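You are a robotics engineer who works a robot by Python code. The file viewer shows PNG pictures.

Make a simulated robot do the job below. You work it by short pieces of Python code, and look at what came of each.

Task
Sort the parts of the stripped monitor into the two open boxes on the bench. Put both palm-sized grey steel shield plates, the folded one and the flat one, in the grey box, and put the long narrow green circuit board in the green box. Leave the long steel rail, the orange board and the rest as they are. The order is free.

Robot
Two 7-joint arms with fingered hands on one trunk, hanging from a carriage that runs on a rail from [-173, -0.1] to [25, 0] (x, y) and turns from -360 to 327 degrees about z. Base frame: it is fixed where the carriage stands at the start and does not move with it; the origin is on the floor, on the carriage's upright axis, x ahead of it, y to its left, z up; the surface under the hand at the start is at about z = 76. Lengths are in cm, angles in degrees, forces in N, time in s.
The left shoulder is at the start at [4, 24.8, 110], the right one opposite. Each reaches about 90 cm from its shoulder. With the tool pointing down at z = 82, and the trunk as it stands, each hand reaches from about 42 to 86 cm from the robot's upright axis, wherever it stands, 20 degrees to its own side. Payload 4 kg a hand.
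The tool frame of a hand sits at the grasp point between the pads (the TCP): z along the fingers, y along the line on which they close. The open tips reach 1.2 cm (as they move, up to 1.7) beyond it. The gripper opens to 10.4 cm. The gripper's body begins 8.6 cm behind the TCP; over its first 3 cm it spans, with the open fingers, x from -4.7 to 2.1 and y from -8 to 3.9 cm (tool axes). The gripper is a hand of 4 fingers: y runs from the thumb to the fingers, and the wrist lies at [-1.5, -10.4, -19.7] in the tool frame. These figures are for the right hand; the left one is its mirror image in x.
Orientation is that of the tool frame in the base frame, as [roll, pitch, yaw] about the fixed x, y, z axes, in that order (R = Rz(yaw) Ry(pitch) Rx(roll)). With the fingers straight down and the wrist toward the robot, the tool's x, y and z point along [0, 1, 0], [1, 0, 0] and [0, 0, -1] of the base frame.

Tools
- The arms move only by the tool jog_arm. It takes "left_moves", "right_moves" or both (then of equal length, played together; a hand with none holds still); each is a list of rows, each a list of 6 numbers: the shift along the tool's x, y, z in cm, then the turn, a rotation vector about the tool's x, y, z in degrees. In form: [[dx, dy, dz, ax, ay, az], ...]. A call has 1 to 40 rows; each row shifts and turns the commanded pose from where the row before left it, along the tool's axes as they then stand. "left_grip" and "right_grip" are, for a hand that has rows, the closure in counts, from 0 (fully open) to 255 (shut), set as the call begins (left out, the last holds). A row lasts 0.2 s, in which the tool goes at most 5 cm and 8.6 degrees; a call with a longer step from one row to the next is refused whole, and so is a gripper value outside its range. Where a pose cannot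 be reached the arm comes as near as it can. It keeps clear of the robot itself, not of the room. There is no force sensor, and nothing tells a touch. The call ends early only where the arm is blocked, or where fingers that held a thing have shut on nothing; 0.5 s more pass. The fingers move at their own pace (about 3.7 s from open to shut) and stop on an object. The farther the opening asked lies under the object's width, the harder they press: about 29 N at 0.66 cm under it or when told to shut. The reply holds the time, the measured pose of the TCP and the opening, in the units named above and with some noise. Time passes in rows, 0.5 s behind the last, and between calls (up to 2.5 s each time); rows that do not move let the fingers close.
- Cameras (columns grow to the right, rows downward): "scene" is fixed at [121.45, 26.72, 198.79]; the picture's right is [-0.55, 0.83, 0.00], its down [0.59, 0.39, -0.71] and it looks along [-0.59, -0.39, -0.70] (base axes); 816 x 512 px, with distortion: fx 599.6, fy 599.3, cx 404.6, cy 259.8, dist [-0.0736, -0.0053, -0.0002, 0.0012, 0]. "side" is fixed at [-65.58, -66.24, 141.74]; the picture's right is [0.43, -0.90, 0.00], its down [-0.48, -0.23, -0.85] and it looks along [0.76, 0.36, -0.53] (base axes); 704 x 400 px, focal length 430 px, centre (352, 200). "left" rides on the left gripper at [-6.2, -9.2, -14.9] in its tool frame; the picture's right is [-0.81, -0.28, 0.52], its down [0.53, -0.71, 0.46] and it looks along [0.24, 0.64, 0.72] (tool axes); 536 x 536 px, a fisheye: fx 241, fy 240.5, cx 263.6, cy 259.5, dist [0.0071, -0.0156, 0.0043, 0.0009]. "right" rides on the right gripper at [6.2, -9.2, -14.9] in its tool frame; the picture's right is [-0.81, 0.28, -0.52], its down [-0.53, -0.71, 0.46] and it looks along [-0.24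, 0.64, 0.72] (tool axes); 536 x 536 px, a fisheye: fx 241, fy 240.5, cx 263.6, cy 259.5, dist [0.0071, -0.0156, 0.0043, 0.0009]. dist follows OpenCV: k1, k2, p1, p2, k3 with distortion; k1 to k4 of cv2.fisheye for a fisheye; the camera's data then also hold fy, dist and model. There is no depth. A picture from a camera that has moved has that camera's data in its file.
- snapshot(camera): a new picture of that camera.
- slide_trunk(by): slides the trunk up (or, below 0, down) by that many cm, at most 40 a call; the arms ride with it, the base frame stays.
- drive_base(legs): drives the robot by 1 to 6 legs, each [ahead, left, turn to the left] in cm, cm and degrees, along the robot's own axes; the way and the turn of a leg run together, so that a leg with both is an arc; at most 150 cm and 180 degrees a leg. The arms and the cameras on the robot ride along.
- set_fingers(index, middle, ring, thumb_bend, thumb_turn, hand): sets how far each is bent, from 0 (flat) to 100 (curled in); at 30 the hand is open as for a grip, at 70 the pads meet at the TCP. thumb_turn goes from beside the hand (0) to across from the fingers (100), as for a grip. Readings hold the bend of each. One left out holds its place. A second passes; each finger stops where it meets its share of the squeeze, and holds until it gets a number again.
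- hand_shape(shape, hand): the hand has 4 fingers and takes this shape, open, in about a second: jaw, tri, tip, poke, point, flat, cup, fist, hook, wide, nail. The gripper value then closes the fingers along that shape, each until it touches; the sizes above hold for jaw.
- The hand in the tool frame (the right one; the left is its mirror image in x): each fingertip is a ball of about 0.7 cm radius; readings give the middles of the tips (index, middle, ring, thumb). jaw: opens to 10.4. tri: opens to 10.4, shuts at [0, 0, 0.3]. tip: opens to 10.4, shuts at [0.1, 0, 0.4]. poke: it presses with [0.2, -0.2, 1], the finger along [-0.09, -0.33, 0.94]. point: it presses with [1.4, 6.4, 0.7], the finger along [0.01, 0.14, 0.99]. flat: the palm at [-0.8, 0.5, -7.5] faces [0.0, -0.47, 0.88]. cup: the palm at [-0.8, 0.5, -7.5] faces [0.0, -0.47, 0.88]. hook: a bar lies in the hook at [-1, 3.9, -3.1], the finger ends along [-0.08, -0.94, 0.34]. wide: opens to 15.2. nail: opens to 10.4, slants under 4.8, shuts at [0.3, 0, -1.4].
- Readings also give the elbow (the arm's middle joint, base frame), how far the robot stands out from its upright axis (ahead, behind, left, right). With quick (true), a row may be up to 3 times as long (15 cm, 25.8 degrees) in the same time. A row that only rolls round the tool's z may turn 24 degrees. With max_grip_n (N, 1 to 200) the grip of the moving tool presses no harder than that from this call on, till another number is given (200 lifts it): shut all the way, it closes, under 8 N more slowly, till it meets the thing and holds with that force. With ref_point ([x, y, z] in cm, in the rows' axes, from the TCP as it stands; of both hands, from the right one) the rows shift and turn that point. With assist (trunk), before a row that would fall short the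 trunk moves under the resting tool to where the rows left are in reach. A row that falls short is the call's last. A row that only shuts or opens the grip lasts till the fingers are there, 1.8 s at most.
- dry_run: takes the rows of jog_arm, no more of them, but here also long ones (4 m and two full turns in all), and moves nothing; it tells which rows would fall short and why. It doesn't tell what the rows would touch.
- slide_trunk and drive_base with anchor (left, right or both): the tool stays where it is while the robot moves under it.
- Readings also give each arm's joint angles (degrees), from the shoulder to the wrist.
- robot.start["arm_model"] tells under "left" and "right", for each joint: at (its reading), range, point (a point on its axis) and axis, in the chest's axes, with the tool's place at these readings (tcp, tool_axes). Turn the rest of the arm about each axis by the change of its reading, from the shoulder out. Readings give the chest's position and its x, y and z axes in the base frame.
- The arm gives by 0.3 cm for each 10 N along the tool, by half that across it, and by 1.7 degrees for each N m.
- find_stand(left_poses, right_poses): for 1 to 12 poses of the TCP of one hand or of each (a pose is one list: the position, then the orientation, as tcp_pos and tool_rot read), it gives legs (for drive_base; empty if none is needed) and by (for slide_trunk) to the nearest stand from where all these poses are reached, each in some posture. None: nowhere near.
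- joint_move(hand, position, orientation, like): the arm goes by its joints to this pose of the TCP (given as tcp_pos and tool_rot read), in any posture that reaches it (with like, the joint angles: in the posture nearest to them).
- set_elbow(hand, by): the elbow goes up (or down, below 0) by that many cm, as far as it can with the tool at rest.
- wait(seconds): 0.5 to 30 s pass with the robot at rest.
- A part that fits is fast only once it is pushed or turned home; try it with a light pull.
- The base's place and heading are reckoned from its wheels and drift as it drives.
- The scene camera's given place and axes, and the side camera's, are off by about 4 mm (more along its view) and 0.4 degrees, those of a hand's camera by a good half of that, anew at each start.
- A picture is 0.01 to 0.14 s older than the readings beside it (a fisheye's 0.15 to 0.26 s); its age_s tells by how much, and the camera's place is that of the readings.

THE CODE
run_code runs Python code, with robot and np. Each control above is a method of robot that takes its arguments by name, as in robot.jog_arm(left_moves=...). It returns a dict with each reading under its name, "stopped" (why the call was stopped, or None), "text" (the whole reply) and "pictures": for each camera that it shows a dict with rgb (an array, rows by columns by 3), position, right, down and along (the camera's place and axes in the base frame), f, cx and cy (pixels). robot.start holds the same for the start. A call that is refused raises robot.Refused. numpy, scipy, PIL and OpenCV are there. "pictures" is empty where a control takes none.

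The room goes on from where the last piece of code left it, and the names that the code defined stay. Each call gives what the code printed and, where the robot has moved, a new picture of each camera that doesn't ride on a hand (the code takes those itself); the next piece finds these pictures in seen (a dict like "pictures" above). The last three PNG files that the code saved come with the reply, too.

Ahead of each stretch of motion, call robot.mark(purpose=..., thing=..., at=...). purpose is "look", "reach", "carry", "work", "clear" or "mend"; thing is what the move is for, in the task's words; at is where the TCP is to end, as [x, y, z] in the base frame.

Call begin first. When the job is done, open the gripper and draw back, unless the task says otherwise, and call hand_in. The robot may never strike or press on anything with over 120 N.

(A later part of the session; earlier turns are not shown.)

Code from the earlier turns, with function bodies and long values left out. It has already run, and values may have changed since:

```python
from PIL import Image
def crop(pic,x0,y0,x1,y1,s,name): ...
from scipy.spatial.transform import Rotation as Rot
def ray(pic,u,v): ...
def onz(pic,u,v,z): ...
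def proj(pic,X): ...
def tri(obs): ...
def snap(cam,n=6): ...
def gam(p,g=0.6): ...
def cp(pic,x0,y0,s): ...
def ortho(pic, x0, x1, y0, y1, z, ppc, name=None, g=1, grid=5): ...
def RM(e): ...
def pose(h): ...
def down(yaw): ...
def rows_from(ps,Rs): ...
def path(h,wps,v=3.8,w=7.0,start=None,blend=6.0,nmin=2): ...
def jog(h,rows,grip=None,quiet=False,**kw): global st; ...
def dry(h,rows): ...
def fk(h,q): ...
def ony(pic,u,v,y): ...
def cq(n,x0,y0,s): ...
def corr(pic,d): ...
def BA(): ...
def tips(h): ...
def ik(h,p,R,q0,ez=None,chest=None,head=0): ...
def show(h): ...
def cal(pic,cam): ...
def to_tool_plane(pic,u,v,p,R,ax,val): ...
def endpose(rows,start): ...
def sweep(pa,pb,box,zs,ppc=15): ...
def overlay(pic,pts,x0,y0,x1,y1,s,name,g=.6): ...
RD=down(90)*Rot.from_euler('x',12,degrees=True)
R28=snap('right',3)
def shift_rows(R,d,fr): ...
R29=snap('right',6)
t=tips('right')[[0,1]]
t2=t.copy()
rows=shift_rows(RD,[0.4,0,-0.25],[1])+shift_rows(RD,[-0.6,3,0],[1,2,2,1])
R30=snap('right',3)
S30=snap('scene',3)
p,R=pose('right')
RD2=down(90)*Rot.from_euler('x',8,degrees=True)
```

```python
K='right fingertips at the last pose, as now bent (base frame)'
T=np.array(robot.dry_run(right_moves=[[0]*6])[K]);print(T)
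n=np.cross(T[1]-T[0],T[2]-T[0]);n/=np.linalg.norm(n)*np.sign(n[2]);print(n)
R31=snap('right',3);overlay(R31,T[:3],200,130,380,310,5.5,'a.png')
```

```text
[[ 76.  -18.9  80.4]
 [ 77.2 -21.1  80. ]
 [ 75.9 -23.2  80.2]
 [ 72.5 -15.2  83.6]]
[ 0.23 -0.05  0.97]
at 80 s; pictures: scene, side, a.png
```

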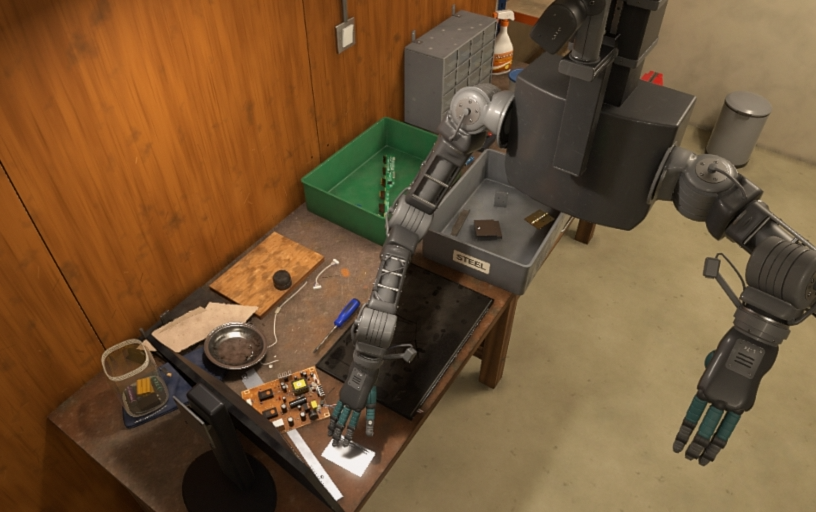

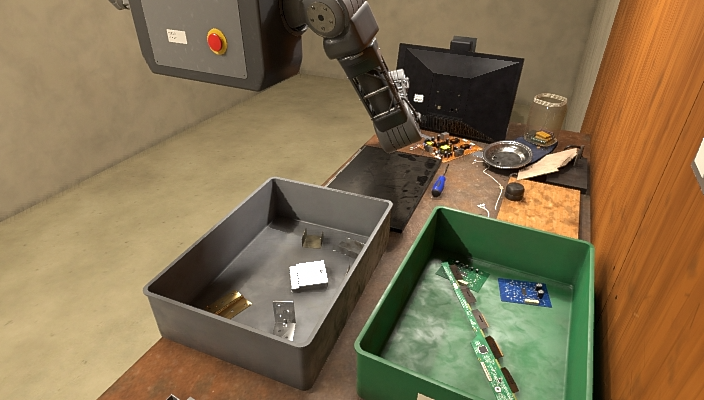

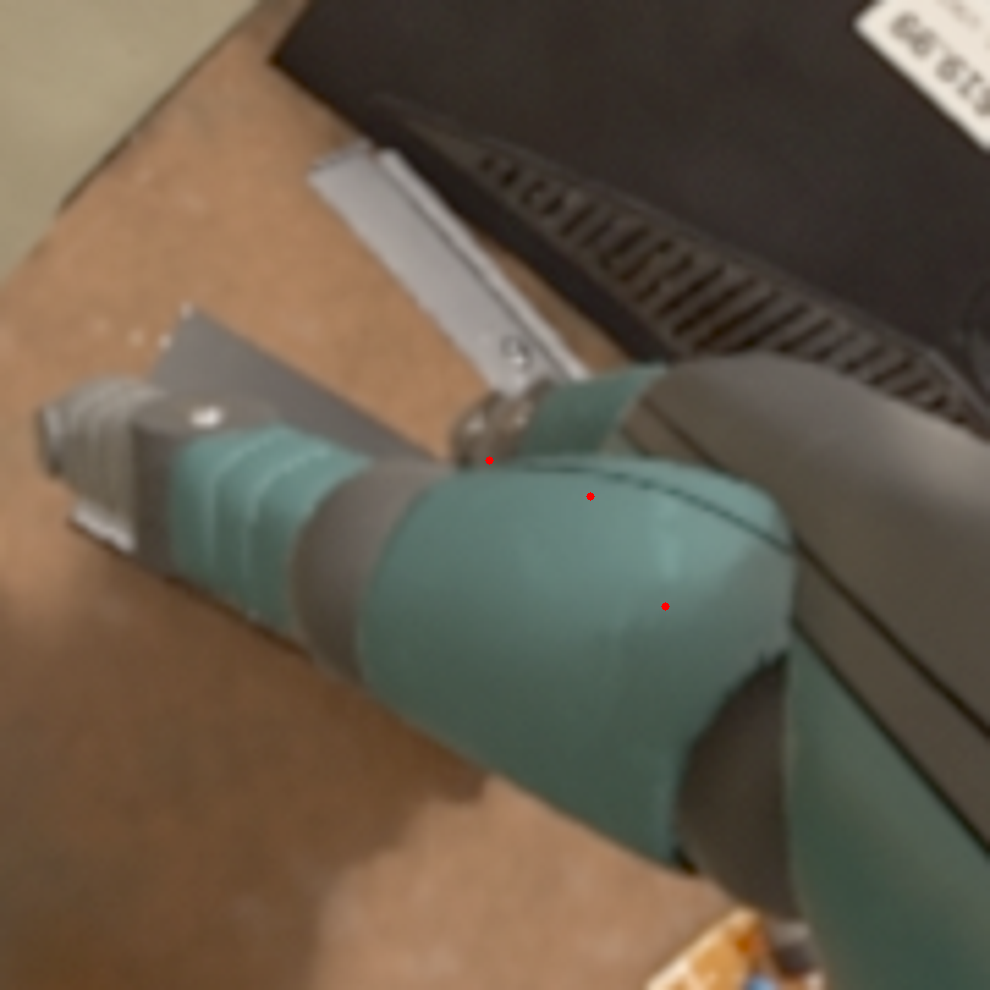

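```python
p,R=pose('right')
tl=R.inv().apply(T-p)
RD3=Rot.from_rotvec([-2.7,-6,0],degrees=True)*R
tg=np.array([77.2,-20.2,76.28])-RD3.apply(tl[1]);print(tg,tg+RD3.apply(tl))
rr_=path('right',[(tg,RD3)],v=1.6)+[[0]*6]
RL=down(190)*Rot.from_euler('x',66,degrees=True)
stage=np.array([70.8,-7.2,76.1])-RL.apply([0,0,11])
ll=path('left',[(stage,RL)],v=4,w=7)
n=len(ll)-len(rr_);print(len(ll),n,stage)
rr_+=shift_rows(RD3,[-6,7.9,0],np.minimum(3,np.minimum(np.arange(n)+1,n-np.arange(n))))
o=robot.dry_run(left_moves=ll,right_moves=rr_);print(o['text'])
robot.mark(purpose='work',thing='flat steel shield plate',at=[float(a) for a in tg+[-6,7.9,0]])
if 'every row' in o['text']:
    st=robot.jog_arm(left_moves=ll,right_moves=rr_,left_grip=140);show('right');show('left');print(tips('right'),tips('left'))
L32=snap('left',4);S32=snap('scene',4);st32=st
Image.fromarray(np.hstack([ortho(cal(p,c),58,88,-30,0,76.1,24,g=.7,grid=2) for p,c in ((L32,'left'),(S32,'scene'))])).save('a.png')
crop(gam(L32,.7),0,0,536,536,2,'b.png')
```

```text
[ 66.79 -19.13  75.22] [[ 75.97 -17.99  76.45]
 [ 77.2  -20.2   76.28]
 [ 75.88 -22.29  76.44]
 [ 72.16 -14.15  79.09]]
19 12 [69.06  2.7  80.57]
every row is in reach
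left fingertips at the last pose, as now bent (base frame): [[69.1, 4.9, 75.2], [67.5, 4.6, 75.0], [65.7, 4.7, 75.1], [69.4, 0.2, 85.9]]
right fingertips at the last pose, as now bent (base frame): [[70.0, -10.1, 76.4], [71.2, -12.3, 76.3], [69.9, -14.4, 76.4], [66.1, -6.2, 79.1]]
t 84.3 stopped: None base [10.65, 0.26, -1.1] chest [10.84, 0.12, 129.38]
  right tcp_pos [60.9, -11.45, 75.1]
  right tool_rot [-177.2, 2.3, 89.8]
  right gripper_width 0.0
  right shape flat
  right bend [0.0, 0.0, 0.0, 32.0, 0.0]
  right fingertips [[1.17, 9.67, -2.48], [-1.04, 10.56, -2.02], [-3.26, 9.71, -2.36], [4.13, 5.72, -4.68]]
  right joint angles [8.8, 13.0, -35.4, 90.8, -6.4, -63.7, 37.9]
  right elbow [21.59, -30.46, 98.22]
  ! left joints allow a turn about the tool's z of [150.0, -50.0]
  ! right joints allow a turn about the tool's z of [60.0, -150.0]
t 84.3 stopped: None base [10.65, 0.26, -1.1] chest [10.84, 0.12, 129.38]
  left tcp_pos [68.76, 2.58, 80.35]
  left tool_rot [-113.9, -0.2, -169.9]
  left gripper_width 4.68
  left shape jaw
  left bend [52.0, 52.0, 52.0, 52.0, 100.0]
  left fingertips [[-0.55, 3.12, 0.41], [1.05, 3.15, 0.38], [2.71, 3.14, -0.01], [0.02, -3.06, 0.31]]
  left joint angles [34.8, 20.5, -48.9, 68.9, 61.8, -63.6, 127.0]
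  left elbow [35.24, 34.01, 104.88]
  ! left joints allow a turn about the tool's z of [150.0, -50.0]
  ! right joints allow a turn about the tool's z of [60.0, -150.0]
[[ 70.68 -10.23  77.06]
 [ 71.54 -12.47  76.64]
 [ 70.7  -14.67  77.11]
 [ 66.86  -7.17  79.33]] [[69.14  3.55 77.33]
 [67.55  3.31 77.32]
 [65.86  3.36 77.49]
 [69.02  1.08 83.02]]
at 84 s; pictures: scene, side, a.png, b.png
```

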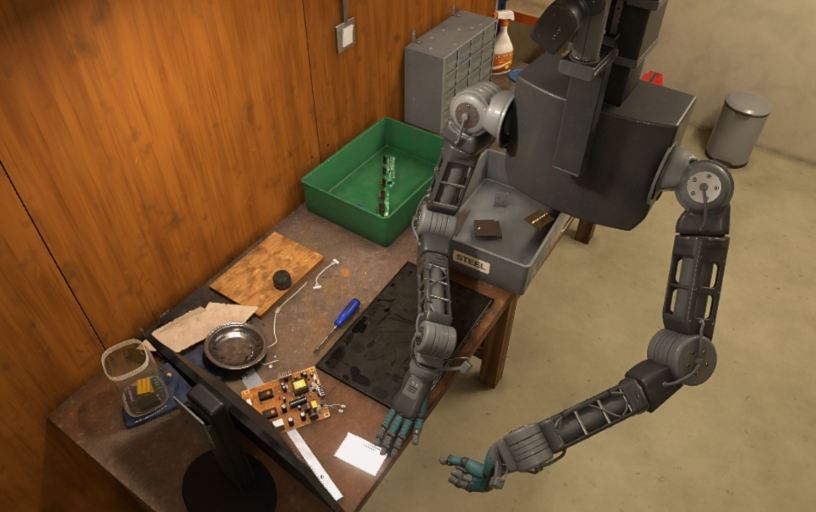

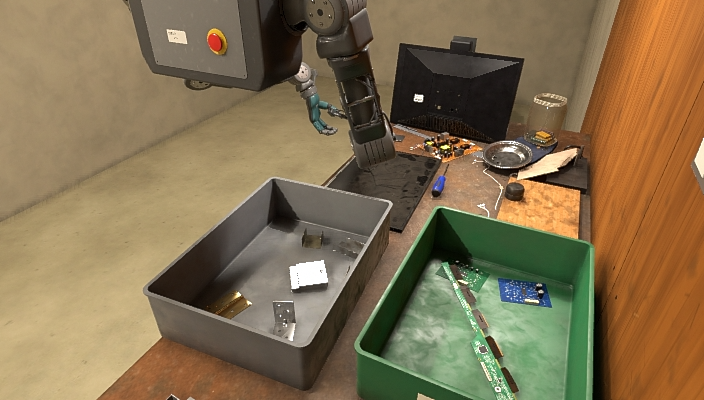

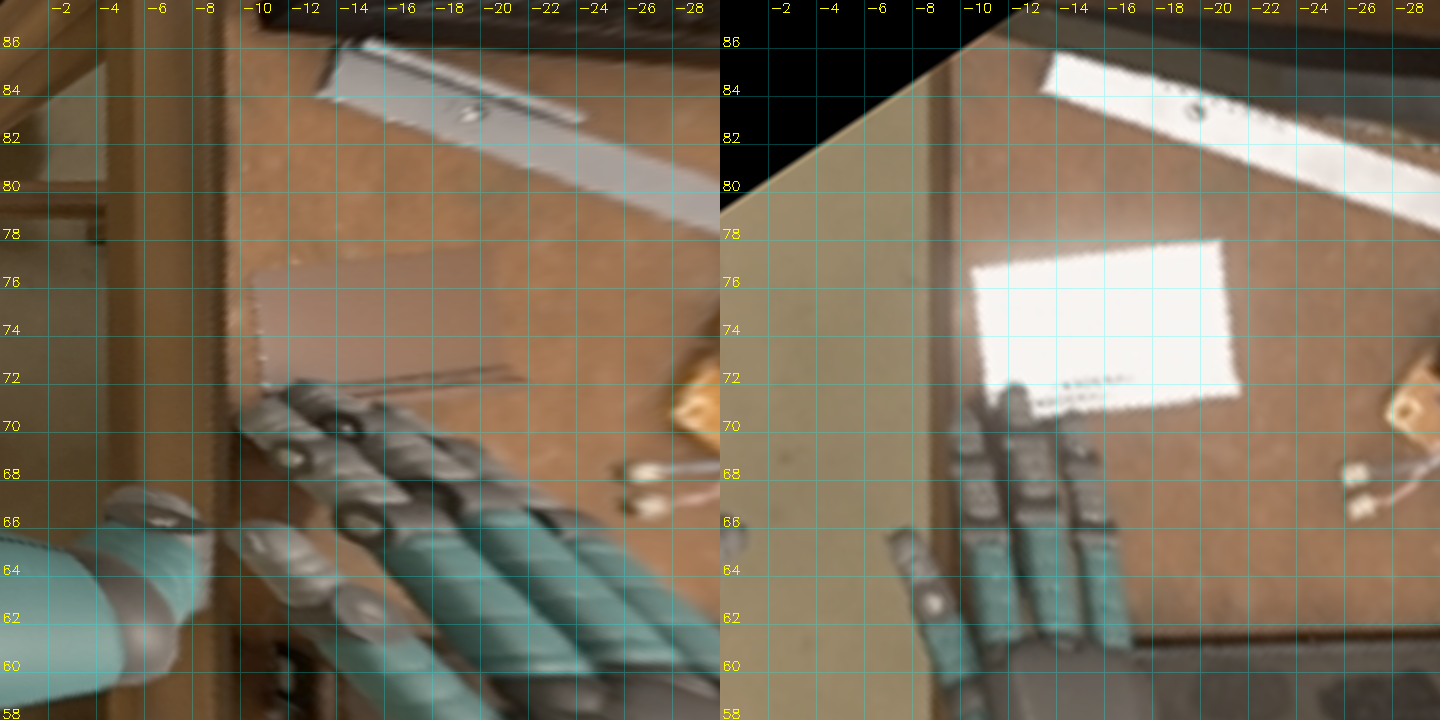

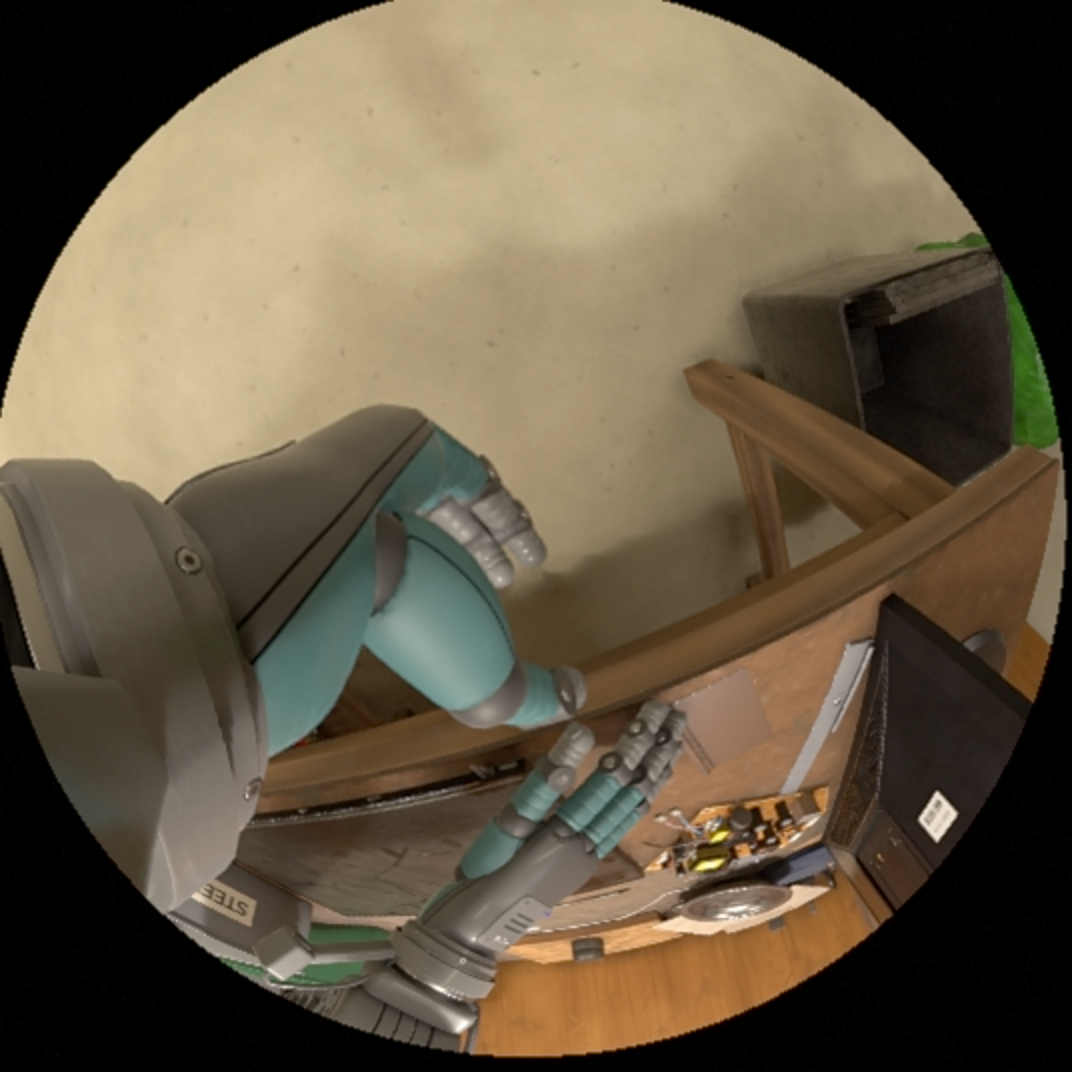

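```python
p,R=pose('right');tl=np.array(st['right_fingertips'])
RD4=Rot.from_rotvec([9,0,0],degrees=True)*down(90)*Rot.from_euler('x',2,degrees=True)
tg=np.array([74.8,-17.0,76.2])-RD4.apply(tl[1]);print(tg,tg+RD4.apply(tl))
rows=path('right',[(p+[0.3,-0.3,1.6],None),(tg+[0,0,1.8],RD4),(tg,RD4)],v=2,w=5,blend=1)
o=dry('right',rows)
robot.mark(purpose='mend',thing='flat steel shield plate',at=[float(a) for a in tg])
if 'every row' in o['text']: jog('right',rows);print(tips('right'))
L33=snap('left',4);crop(gam(L33,.6),270,300,420,440,7,'a.png')
```

```text
[ 64.18 -15.71  74.73] [[ 73.93 -14.89  77.03]
 [ 74.8  -17.    76.2 ]
 [ 73.96 -19.25  76.22]
 [ 70.06 -12.34  79.8 ]]
7 every row is in reach
right fingertips at the last pose, as now bent (base frame): [[73.8, -14.6, 77.1], [74.8, -16.8, 76.2], [73.9, -19.0, 76.3], [70.0, -12.1, 79.9]]
t 86.2 stopped: None base [10.65, 0.26, -1.1] chest [10.83, 0.12, 129.38]
  right tcp_pos [64.21, -15.36, 75.06]
  right tool_rot [-178.6, -8.8, 90.2]
  right gripper_width 0.0
  right shape flat
  right bend [0.0, 0.0, 0.0, 32.0, 0.0]
  right fingertips [[1.17, 9.67, -2.48], [-0.96, 10.71, -2.11], [-3.15, 9.78, -2.39], [4.13, 5.72, -4.68]]
  right joint angles [10.1, 18.8, -29.5, 87.1, 11.3, -51.7, 31.8]
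  right elbow [22.14, -34.29, 99.19]
  ! right joints allow a turn about the tool's z of [130.0, -120.0]
[[ 73.93 -14.51  77.46]
 [ 74.97 -16.55  76.74]
 [ 74.06 -18.77  76.7 ]
 [ 70.03 -11.95  80.18]]
at 86 s; pictures: scene, side, a.png
```

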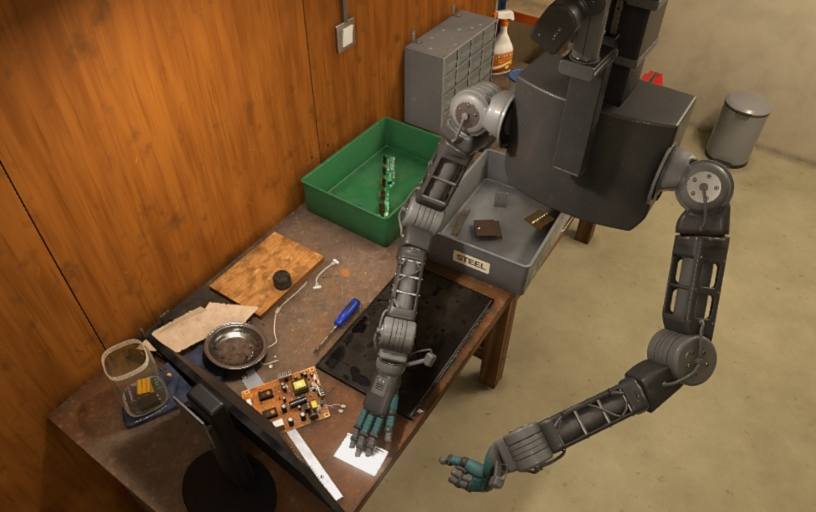

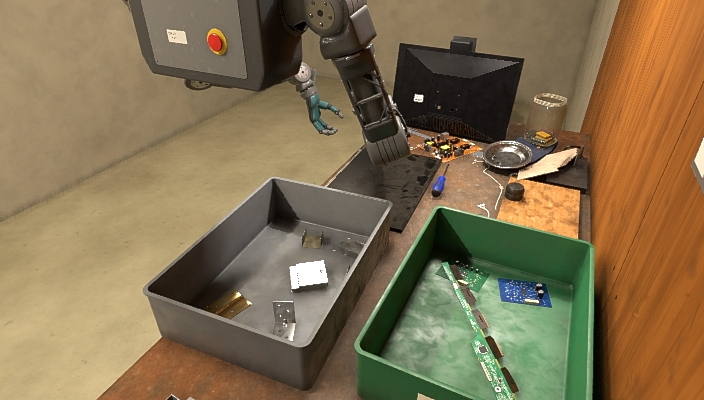

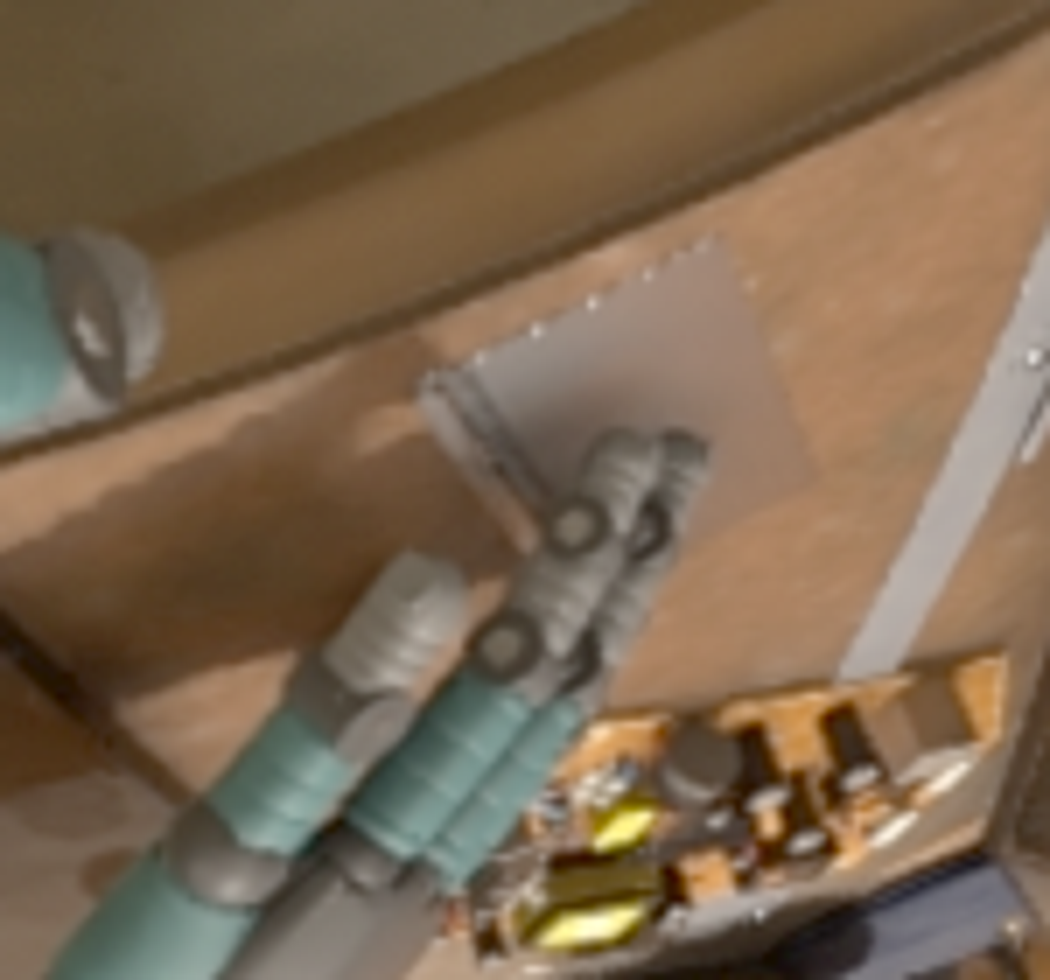

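```python
robot.mark(purpose='work',thing='flat steel shield plate',at=[60.7,-10.4,75])
jog('right',shift_rows(RD4,[-3.5,5.1,0],[1,2,3,3,3,2,1]));print(tips('right'))
L34=snap('left',4);S34=snap('scene',4)
Image.fromarray(np.hstack([ortho(cal(p,c),60,82,-22,0,76.05,32,g=.7,grid=2) for p,c in ((L34,'left'),(S34,'scene'))])).save('a.png')
crop(gam(L34,.6),250,280,400,420,7,'b.png')
```

```text
t 88.2 stopped: None base [10.65, 0.26, -1.0] chest [10.85, 0.11, 129.37]
  right tcp_pos [60.69, -10.51, 75.08]
  right tool_rot [-178.5, -8.8, 90.0]
  right gripper_width 0.0
  right shape flat
  right bend [0.0, 0.0, 0.0, 32.0, 0.0]
  right fingertips [[1.17, 9.67, -2.48], [-0.96, 10.7, -2.07], [-3.3, 9.89, -2.53], [4.13, 5.72, -4.68]]
  right joint angles [5.8, 14.9, -31.7, 92.0, 2.8, -54.7, 36.9]
  right elbow [20.09, -31.8, 97.9]
  ! right joints allow a turn about the tool's z of [60.0, -150.0]
[[ 70.42  -9.69  77.46]
 [ 71.44 -11.73  76.7 ]
 [ 70.64 -14.12  76.82]
 [ 66.53  -7.12  80.19]]
at 88 s; pictures: scene, side, a.png, b.png
```

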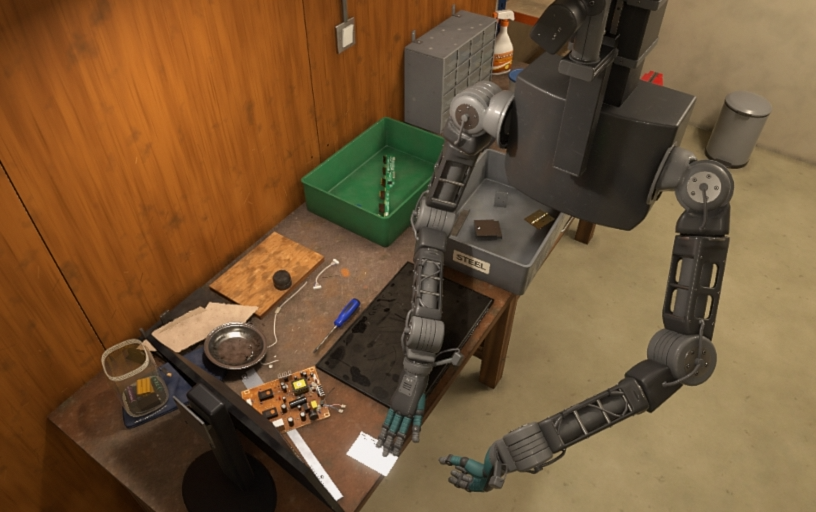

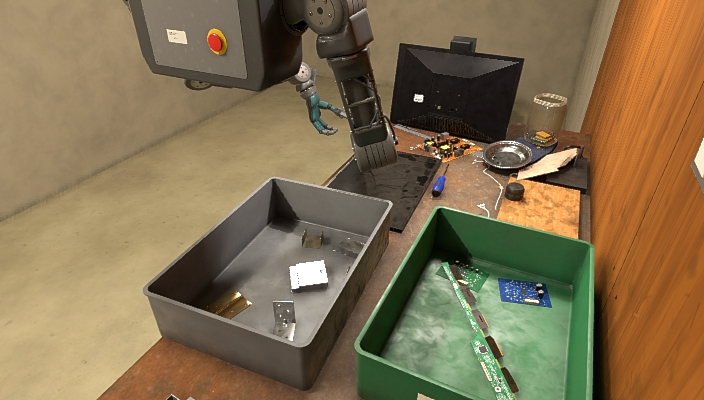

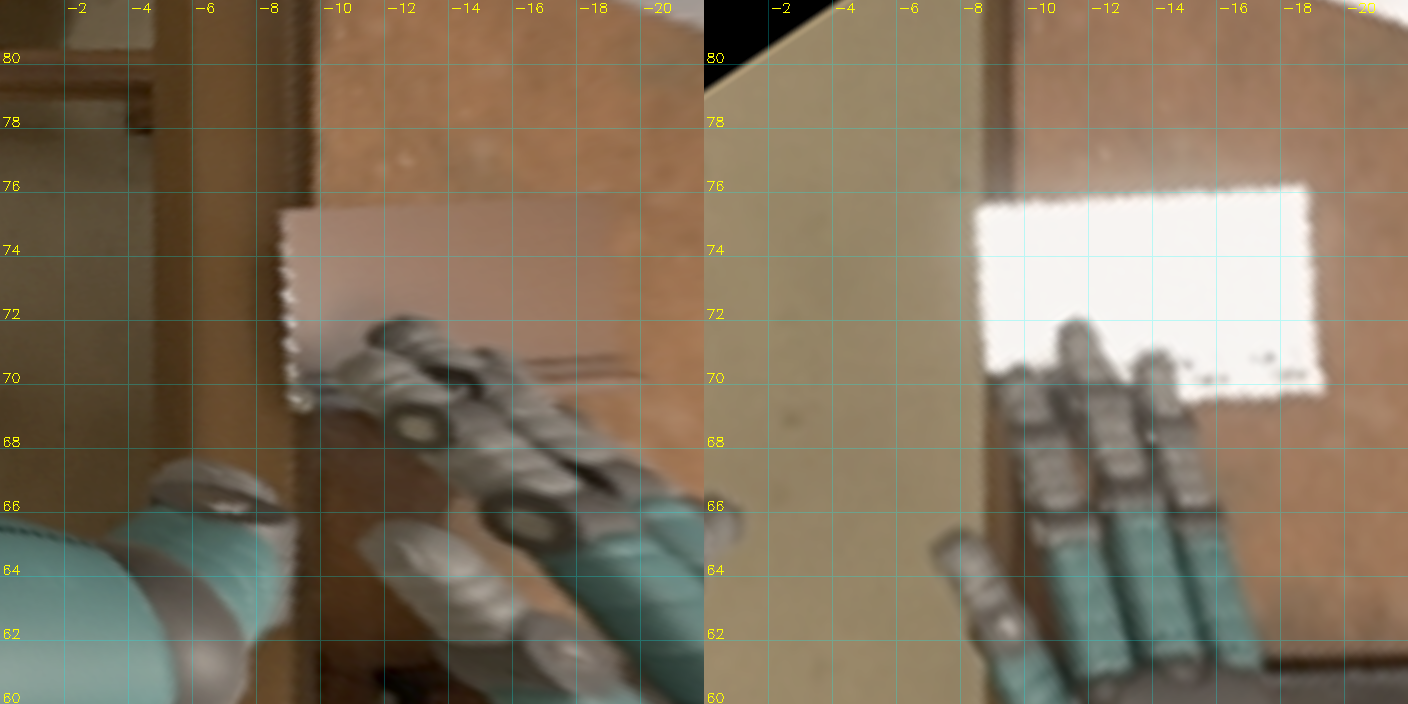

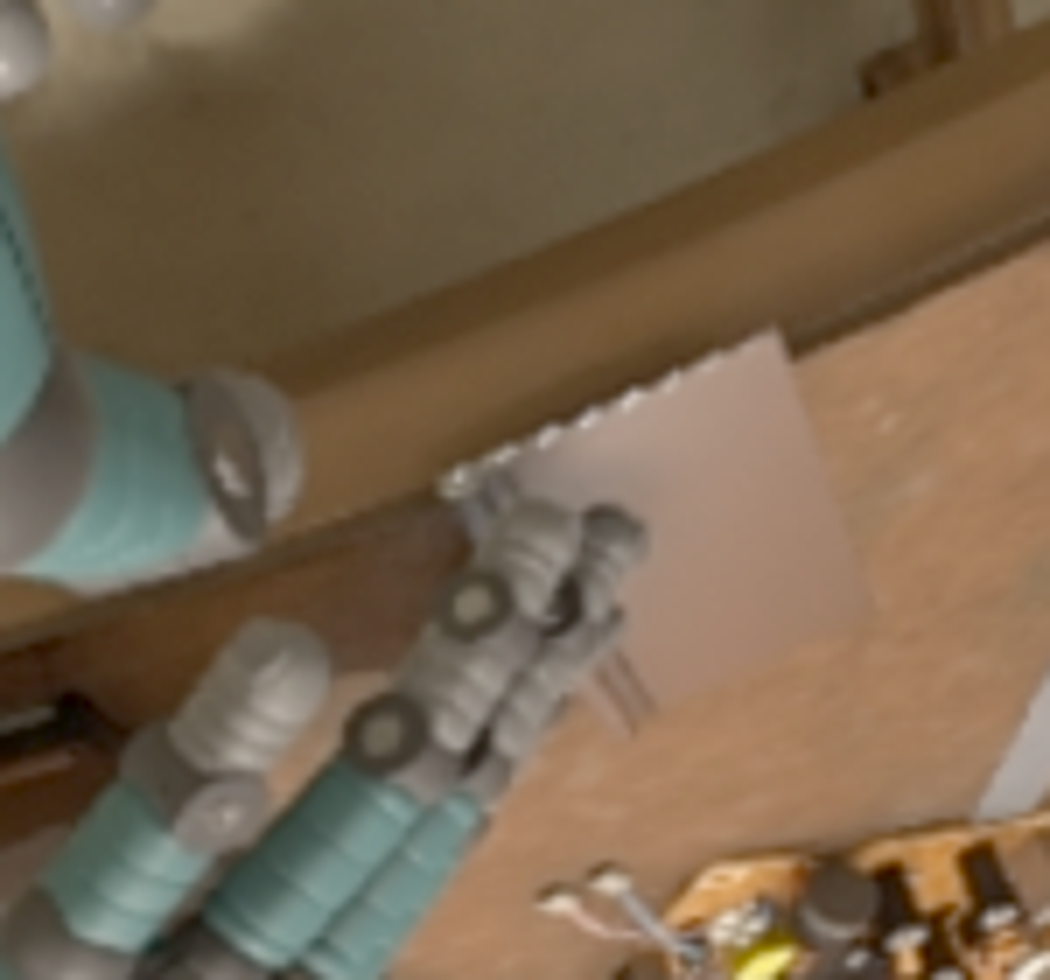

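```python
p,R=pose('right')
RD5=Rot.from_rotvec([11.5,0,0],degrees=True)*down(90)*Rot.from_euler('x',2,degrees=True)
Tc=np.array(robot.dry_run(right_moves=[[0]*6])[K]);off=(Tc-tips('right')).mean(0);print('cmd-meas',off)
tg=np.array([72.9,-20.4,76.3])-RD5.apply(tl[2]);print(tg,tg+RD5.apply(tl))
rows=path('right',[(p+[0.2,-0.3,1.5],None),(tg+[0,0,1.7],RD5),(tg,RD5)],v=2,w=5,blend=1,start=(p+off,RD4))+[[0]*6]+shift_rows(RD5,[-0.7,3.9,0],[1,2,2.5,2.5,2,1])
o=dry('right',rows)
robot.mark(purpose='work',thing='flat steel shield plate',at=[float(a) for a in tg+[-.7,3.9,0]])
if 'every row' in o['text']: jog('right',rows);print(tips('right'))
L35=snap('left',4);S35=snap('scene',4)
Image.fromarray(np.hstack([ortho(cal(p,c),60,82,-22,0,76.05,32,g=.7,grid=2) for p,c in ((L35,'left'),(S35,'scene'))])).save('a.png')
crop(gam(L35,.6),250,280,400,420,7,'b.png')
```

```text
cmd-meas [-0.06  0.17 -0.39]
[ 63.11 -16.8   74.97] [[ 72.86 -16.08  77.3 ]
 [ 73.74 -18.15  76.38]
 [ 72.9  -20.4   76.3 ]
 [ 68.99 -13.65  80.18]]
15 every row is in reach
right fingertips at the last pose, as now bent (base frame): [[72.1, -12.1, 77.4], [73.2, -14.2, 76.4], [72.4, -16.6, 76.5], [68.3, -9.8, 80.3]]
t 91.7 stopped: None base [10.65, 0.26, -1.0] chest [10.85, 0.11, 129.37]
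  right tcp_pos [62.63, -12.79, 75.32]
  right tool_rot [-178.6, -11.3, 90.1]
  right gripper_width 0.0
  right shape flat
  right bend [0.0, 0.0, 1.0, 32.0, 0.0]
  right fingertips [[1.17, 9.67, -2.48], [-0.95, 10.59, -1.95], [-3.22, 9.75, -2.42], [4.13, 5.72, -4.68]]
  right joint angles [7.2, 16.7, -28.9, 89.9, 9.5, -52.0, 33.0]
  right elbow [20.46, -32.71, 98.6]
  ! right joints allow a turn about the tool's z of [70.0, -130.0]
[[ 72.36 -12.07  77.75]
 [ 73.27 -14.03  76.79]
 [ 72.44 -16.36  76.83]
 [ 68.46  -9.62  80.58]]
at 92 s; pictures: scene, side, a.png, b.png
```

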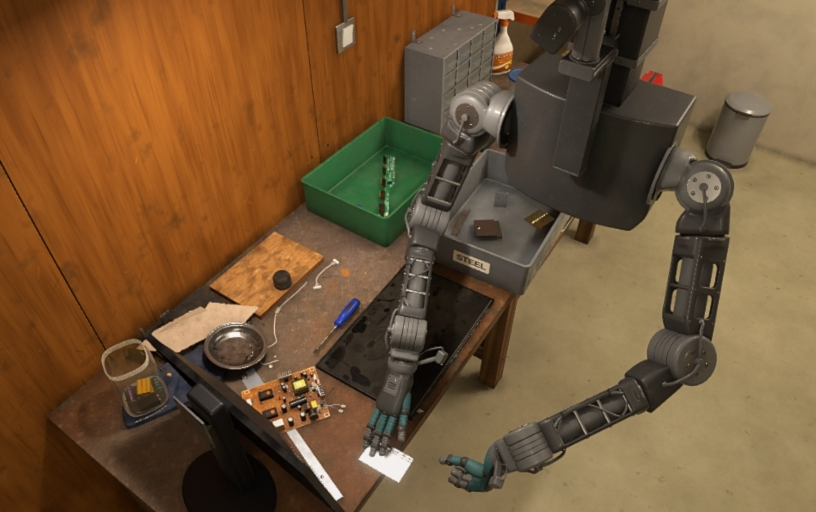

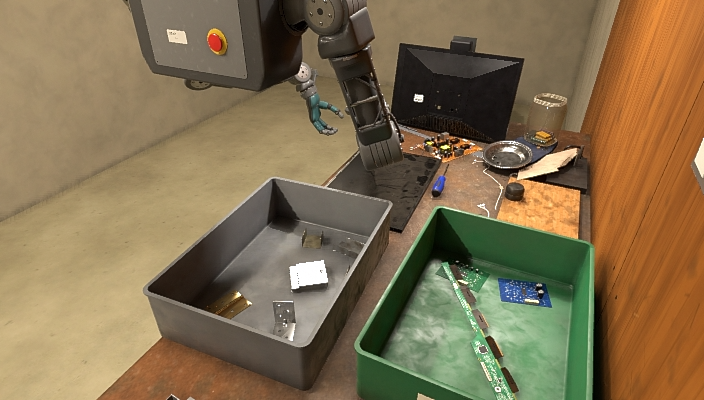

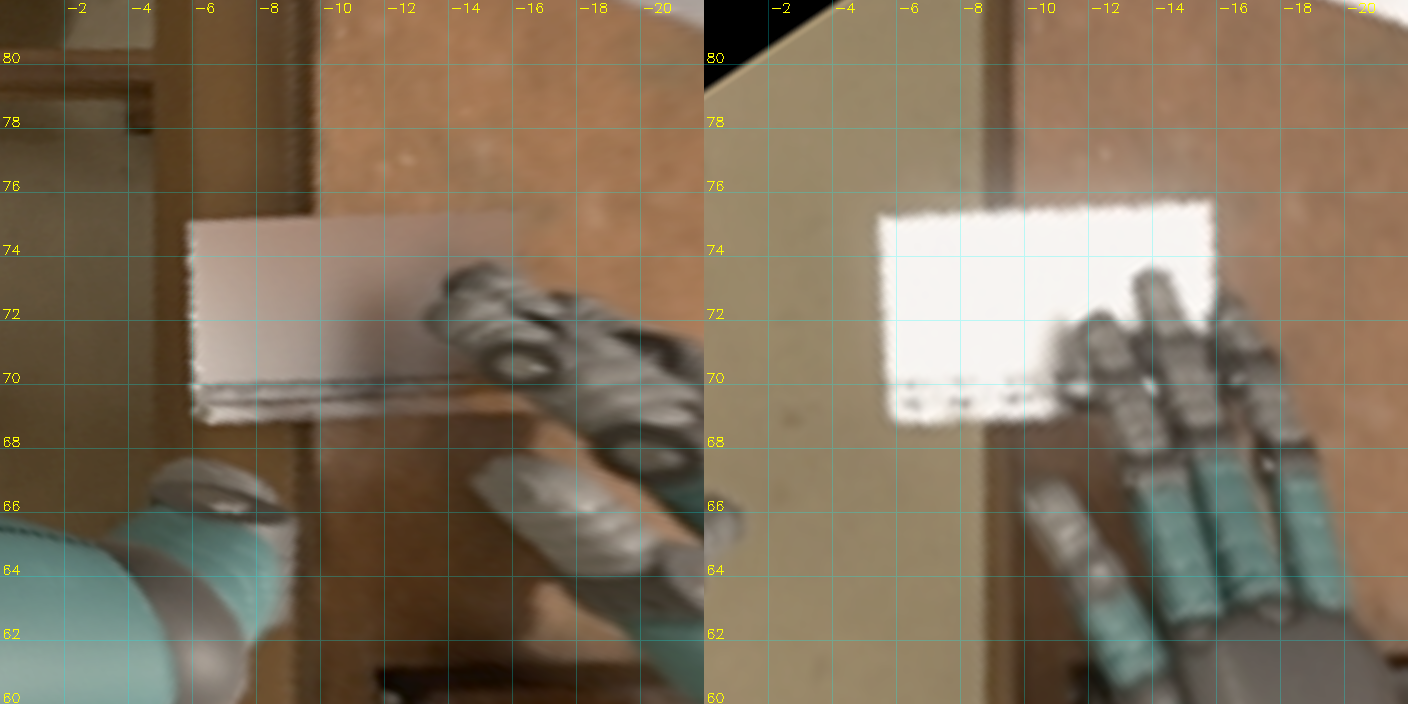

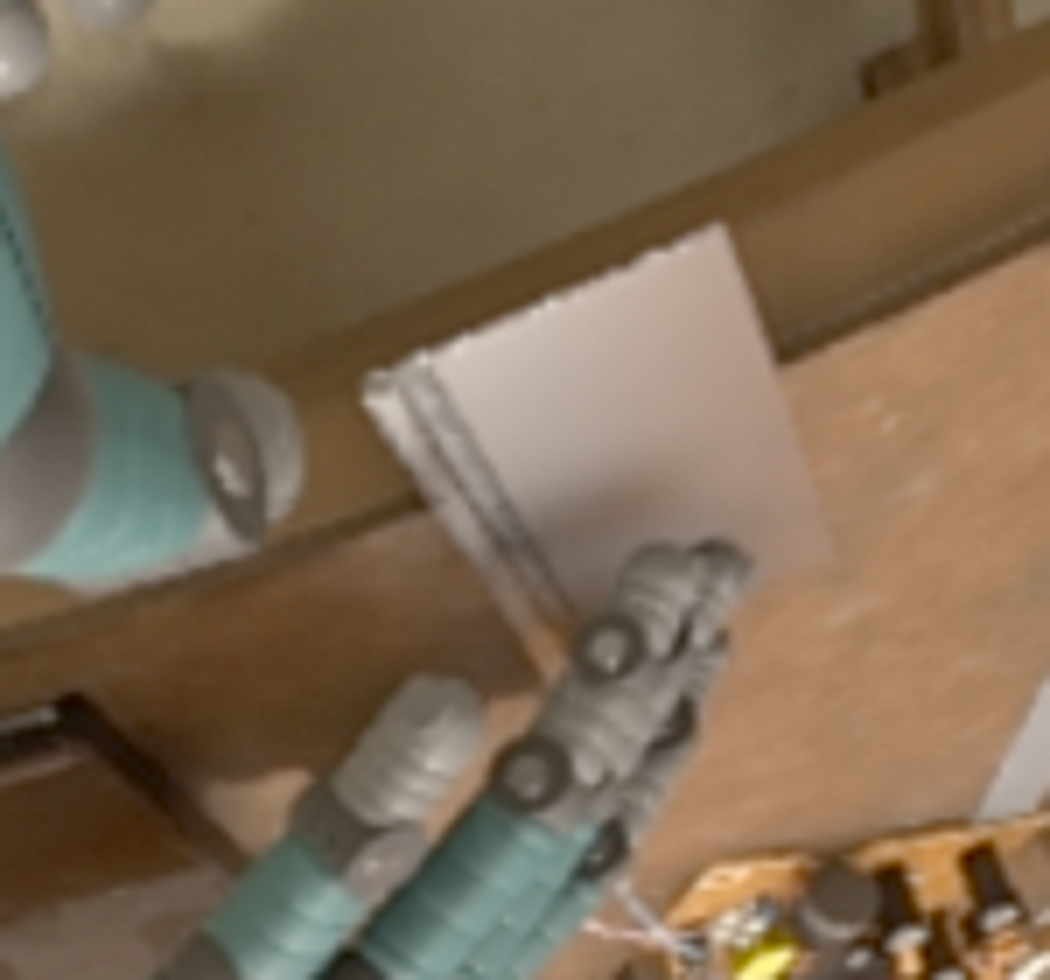

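```python
RL2=down(194)*Rot.from_euler('x',71,degrees=True)
tg=np.array([72.4,-7.5,76.2])
print(*ik('left',tg,RL2,np.array(st['left_joint angles']),head=-1.2))
KL='left fingertips at the last pose, as now bent (base frame)'
offL=(np.array(robot.dry_run(left_moves=[[0]*6])[KL])-tips('left')).mean(0);print(offL)
p,R=pose('left')
rows=path('left',[(tg-RL2.apply([0,0,4])+[0,0,-.6],RL2),(tg,RL2)],v=2,blend=2,start=(p+offL,R))
o=dry('left',rows)
robot.mark(purpose='reach',thing='flat steel shield plate',at=[float(a) for a in tg])
if 'every row' in o['text']: jog('left',rows,grip=170);print(tips('left'))
L36=snap('left',4);S36=snap('scene',4);D36=snap('side',4);R36=snap('right',3)
crop(gam(L36,.6),200,220,360,380,6.5,'a.png');crop(gam(S36,.7),350,410,490,512,7,'b.png');crop(gam(D36,.6),330,100,410,170,12,'c.png')
```

```text
[ 41.9   -0.65 -48.51  36.53  63.22 -50.13 117.85] 0.0 [ 38.48  21.7  106.6 ] [67.26  6.93 92.5 ]
[0.13 0.17 0.23]
8 every row is in reach
left fingertips at the last pose, as now bent (base frame): [[72.8, -6.7, 73.1], [71.2, -7.1, 73.1], [69.5, -7.1, 73.2], [72.7, -8.7, 79.0]]
t 94.0 stopped: None base [10.65, 0.26, -1.1] chest [10.85, 0.11, 129.37]
  left tcp_pos [72.3, -7.46, 75.95]
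  left tool_rot [-109.1, 0.0, -166.1]
  left gripper_width 3.29
  left shape jaw
  left bend [57.0, 57.0, 57.0, 58.0, 100.0]
  left fingertips [[-0.6, 2.36, 0.42], [1.16, 2.39, 0.42], [2.69, 2.54, 0.01], [0.0, -2.48, 0.39]]
  left joint angles [41.6, -1.0, -47.3, 36.0, 62.5, -50.2, 117.1]
  left elbow [38.37, 21.13, 106.46]
  ! left joints allow a turn about the tool's z of [100.0, -10.0]
[[72.79 -6.95 73.58]
 [71.08 -7.36 73.55]
 [69.49 -7.31 73.55]
 [72.58 -8.61 78.17]]
at 94 s; pictures: scene, side, a.png, b.png, c.png
```

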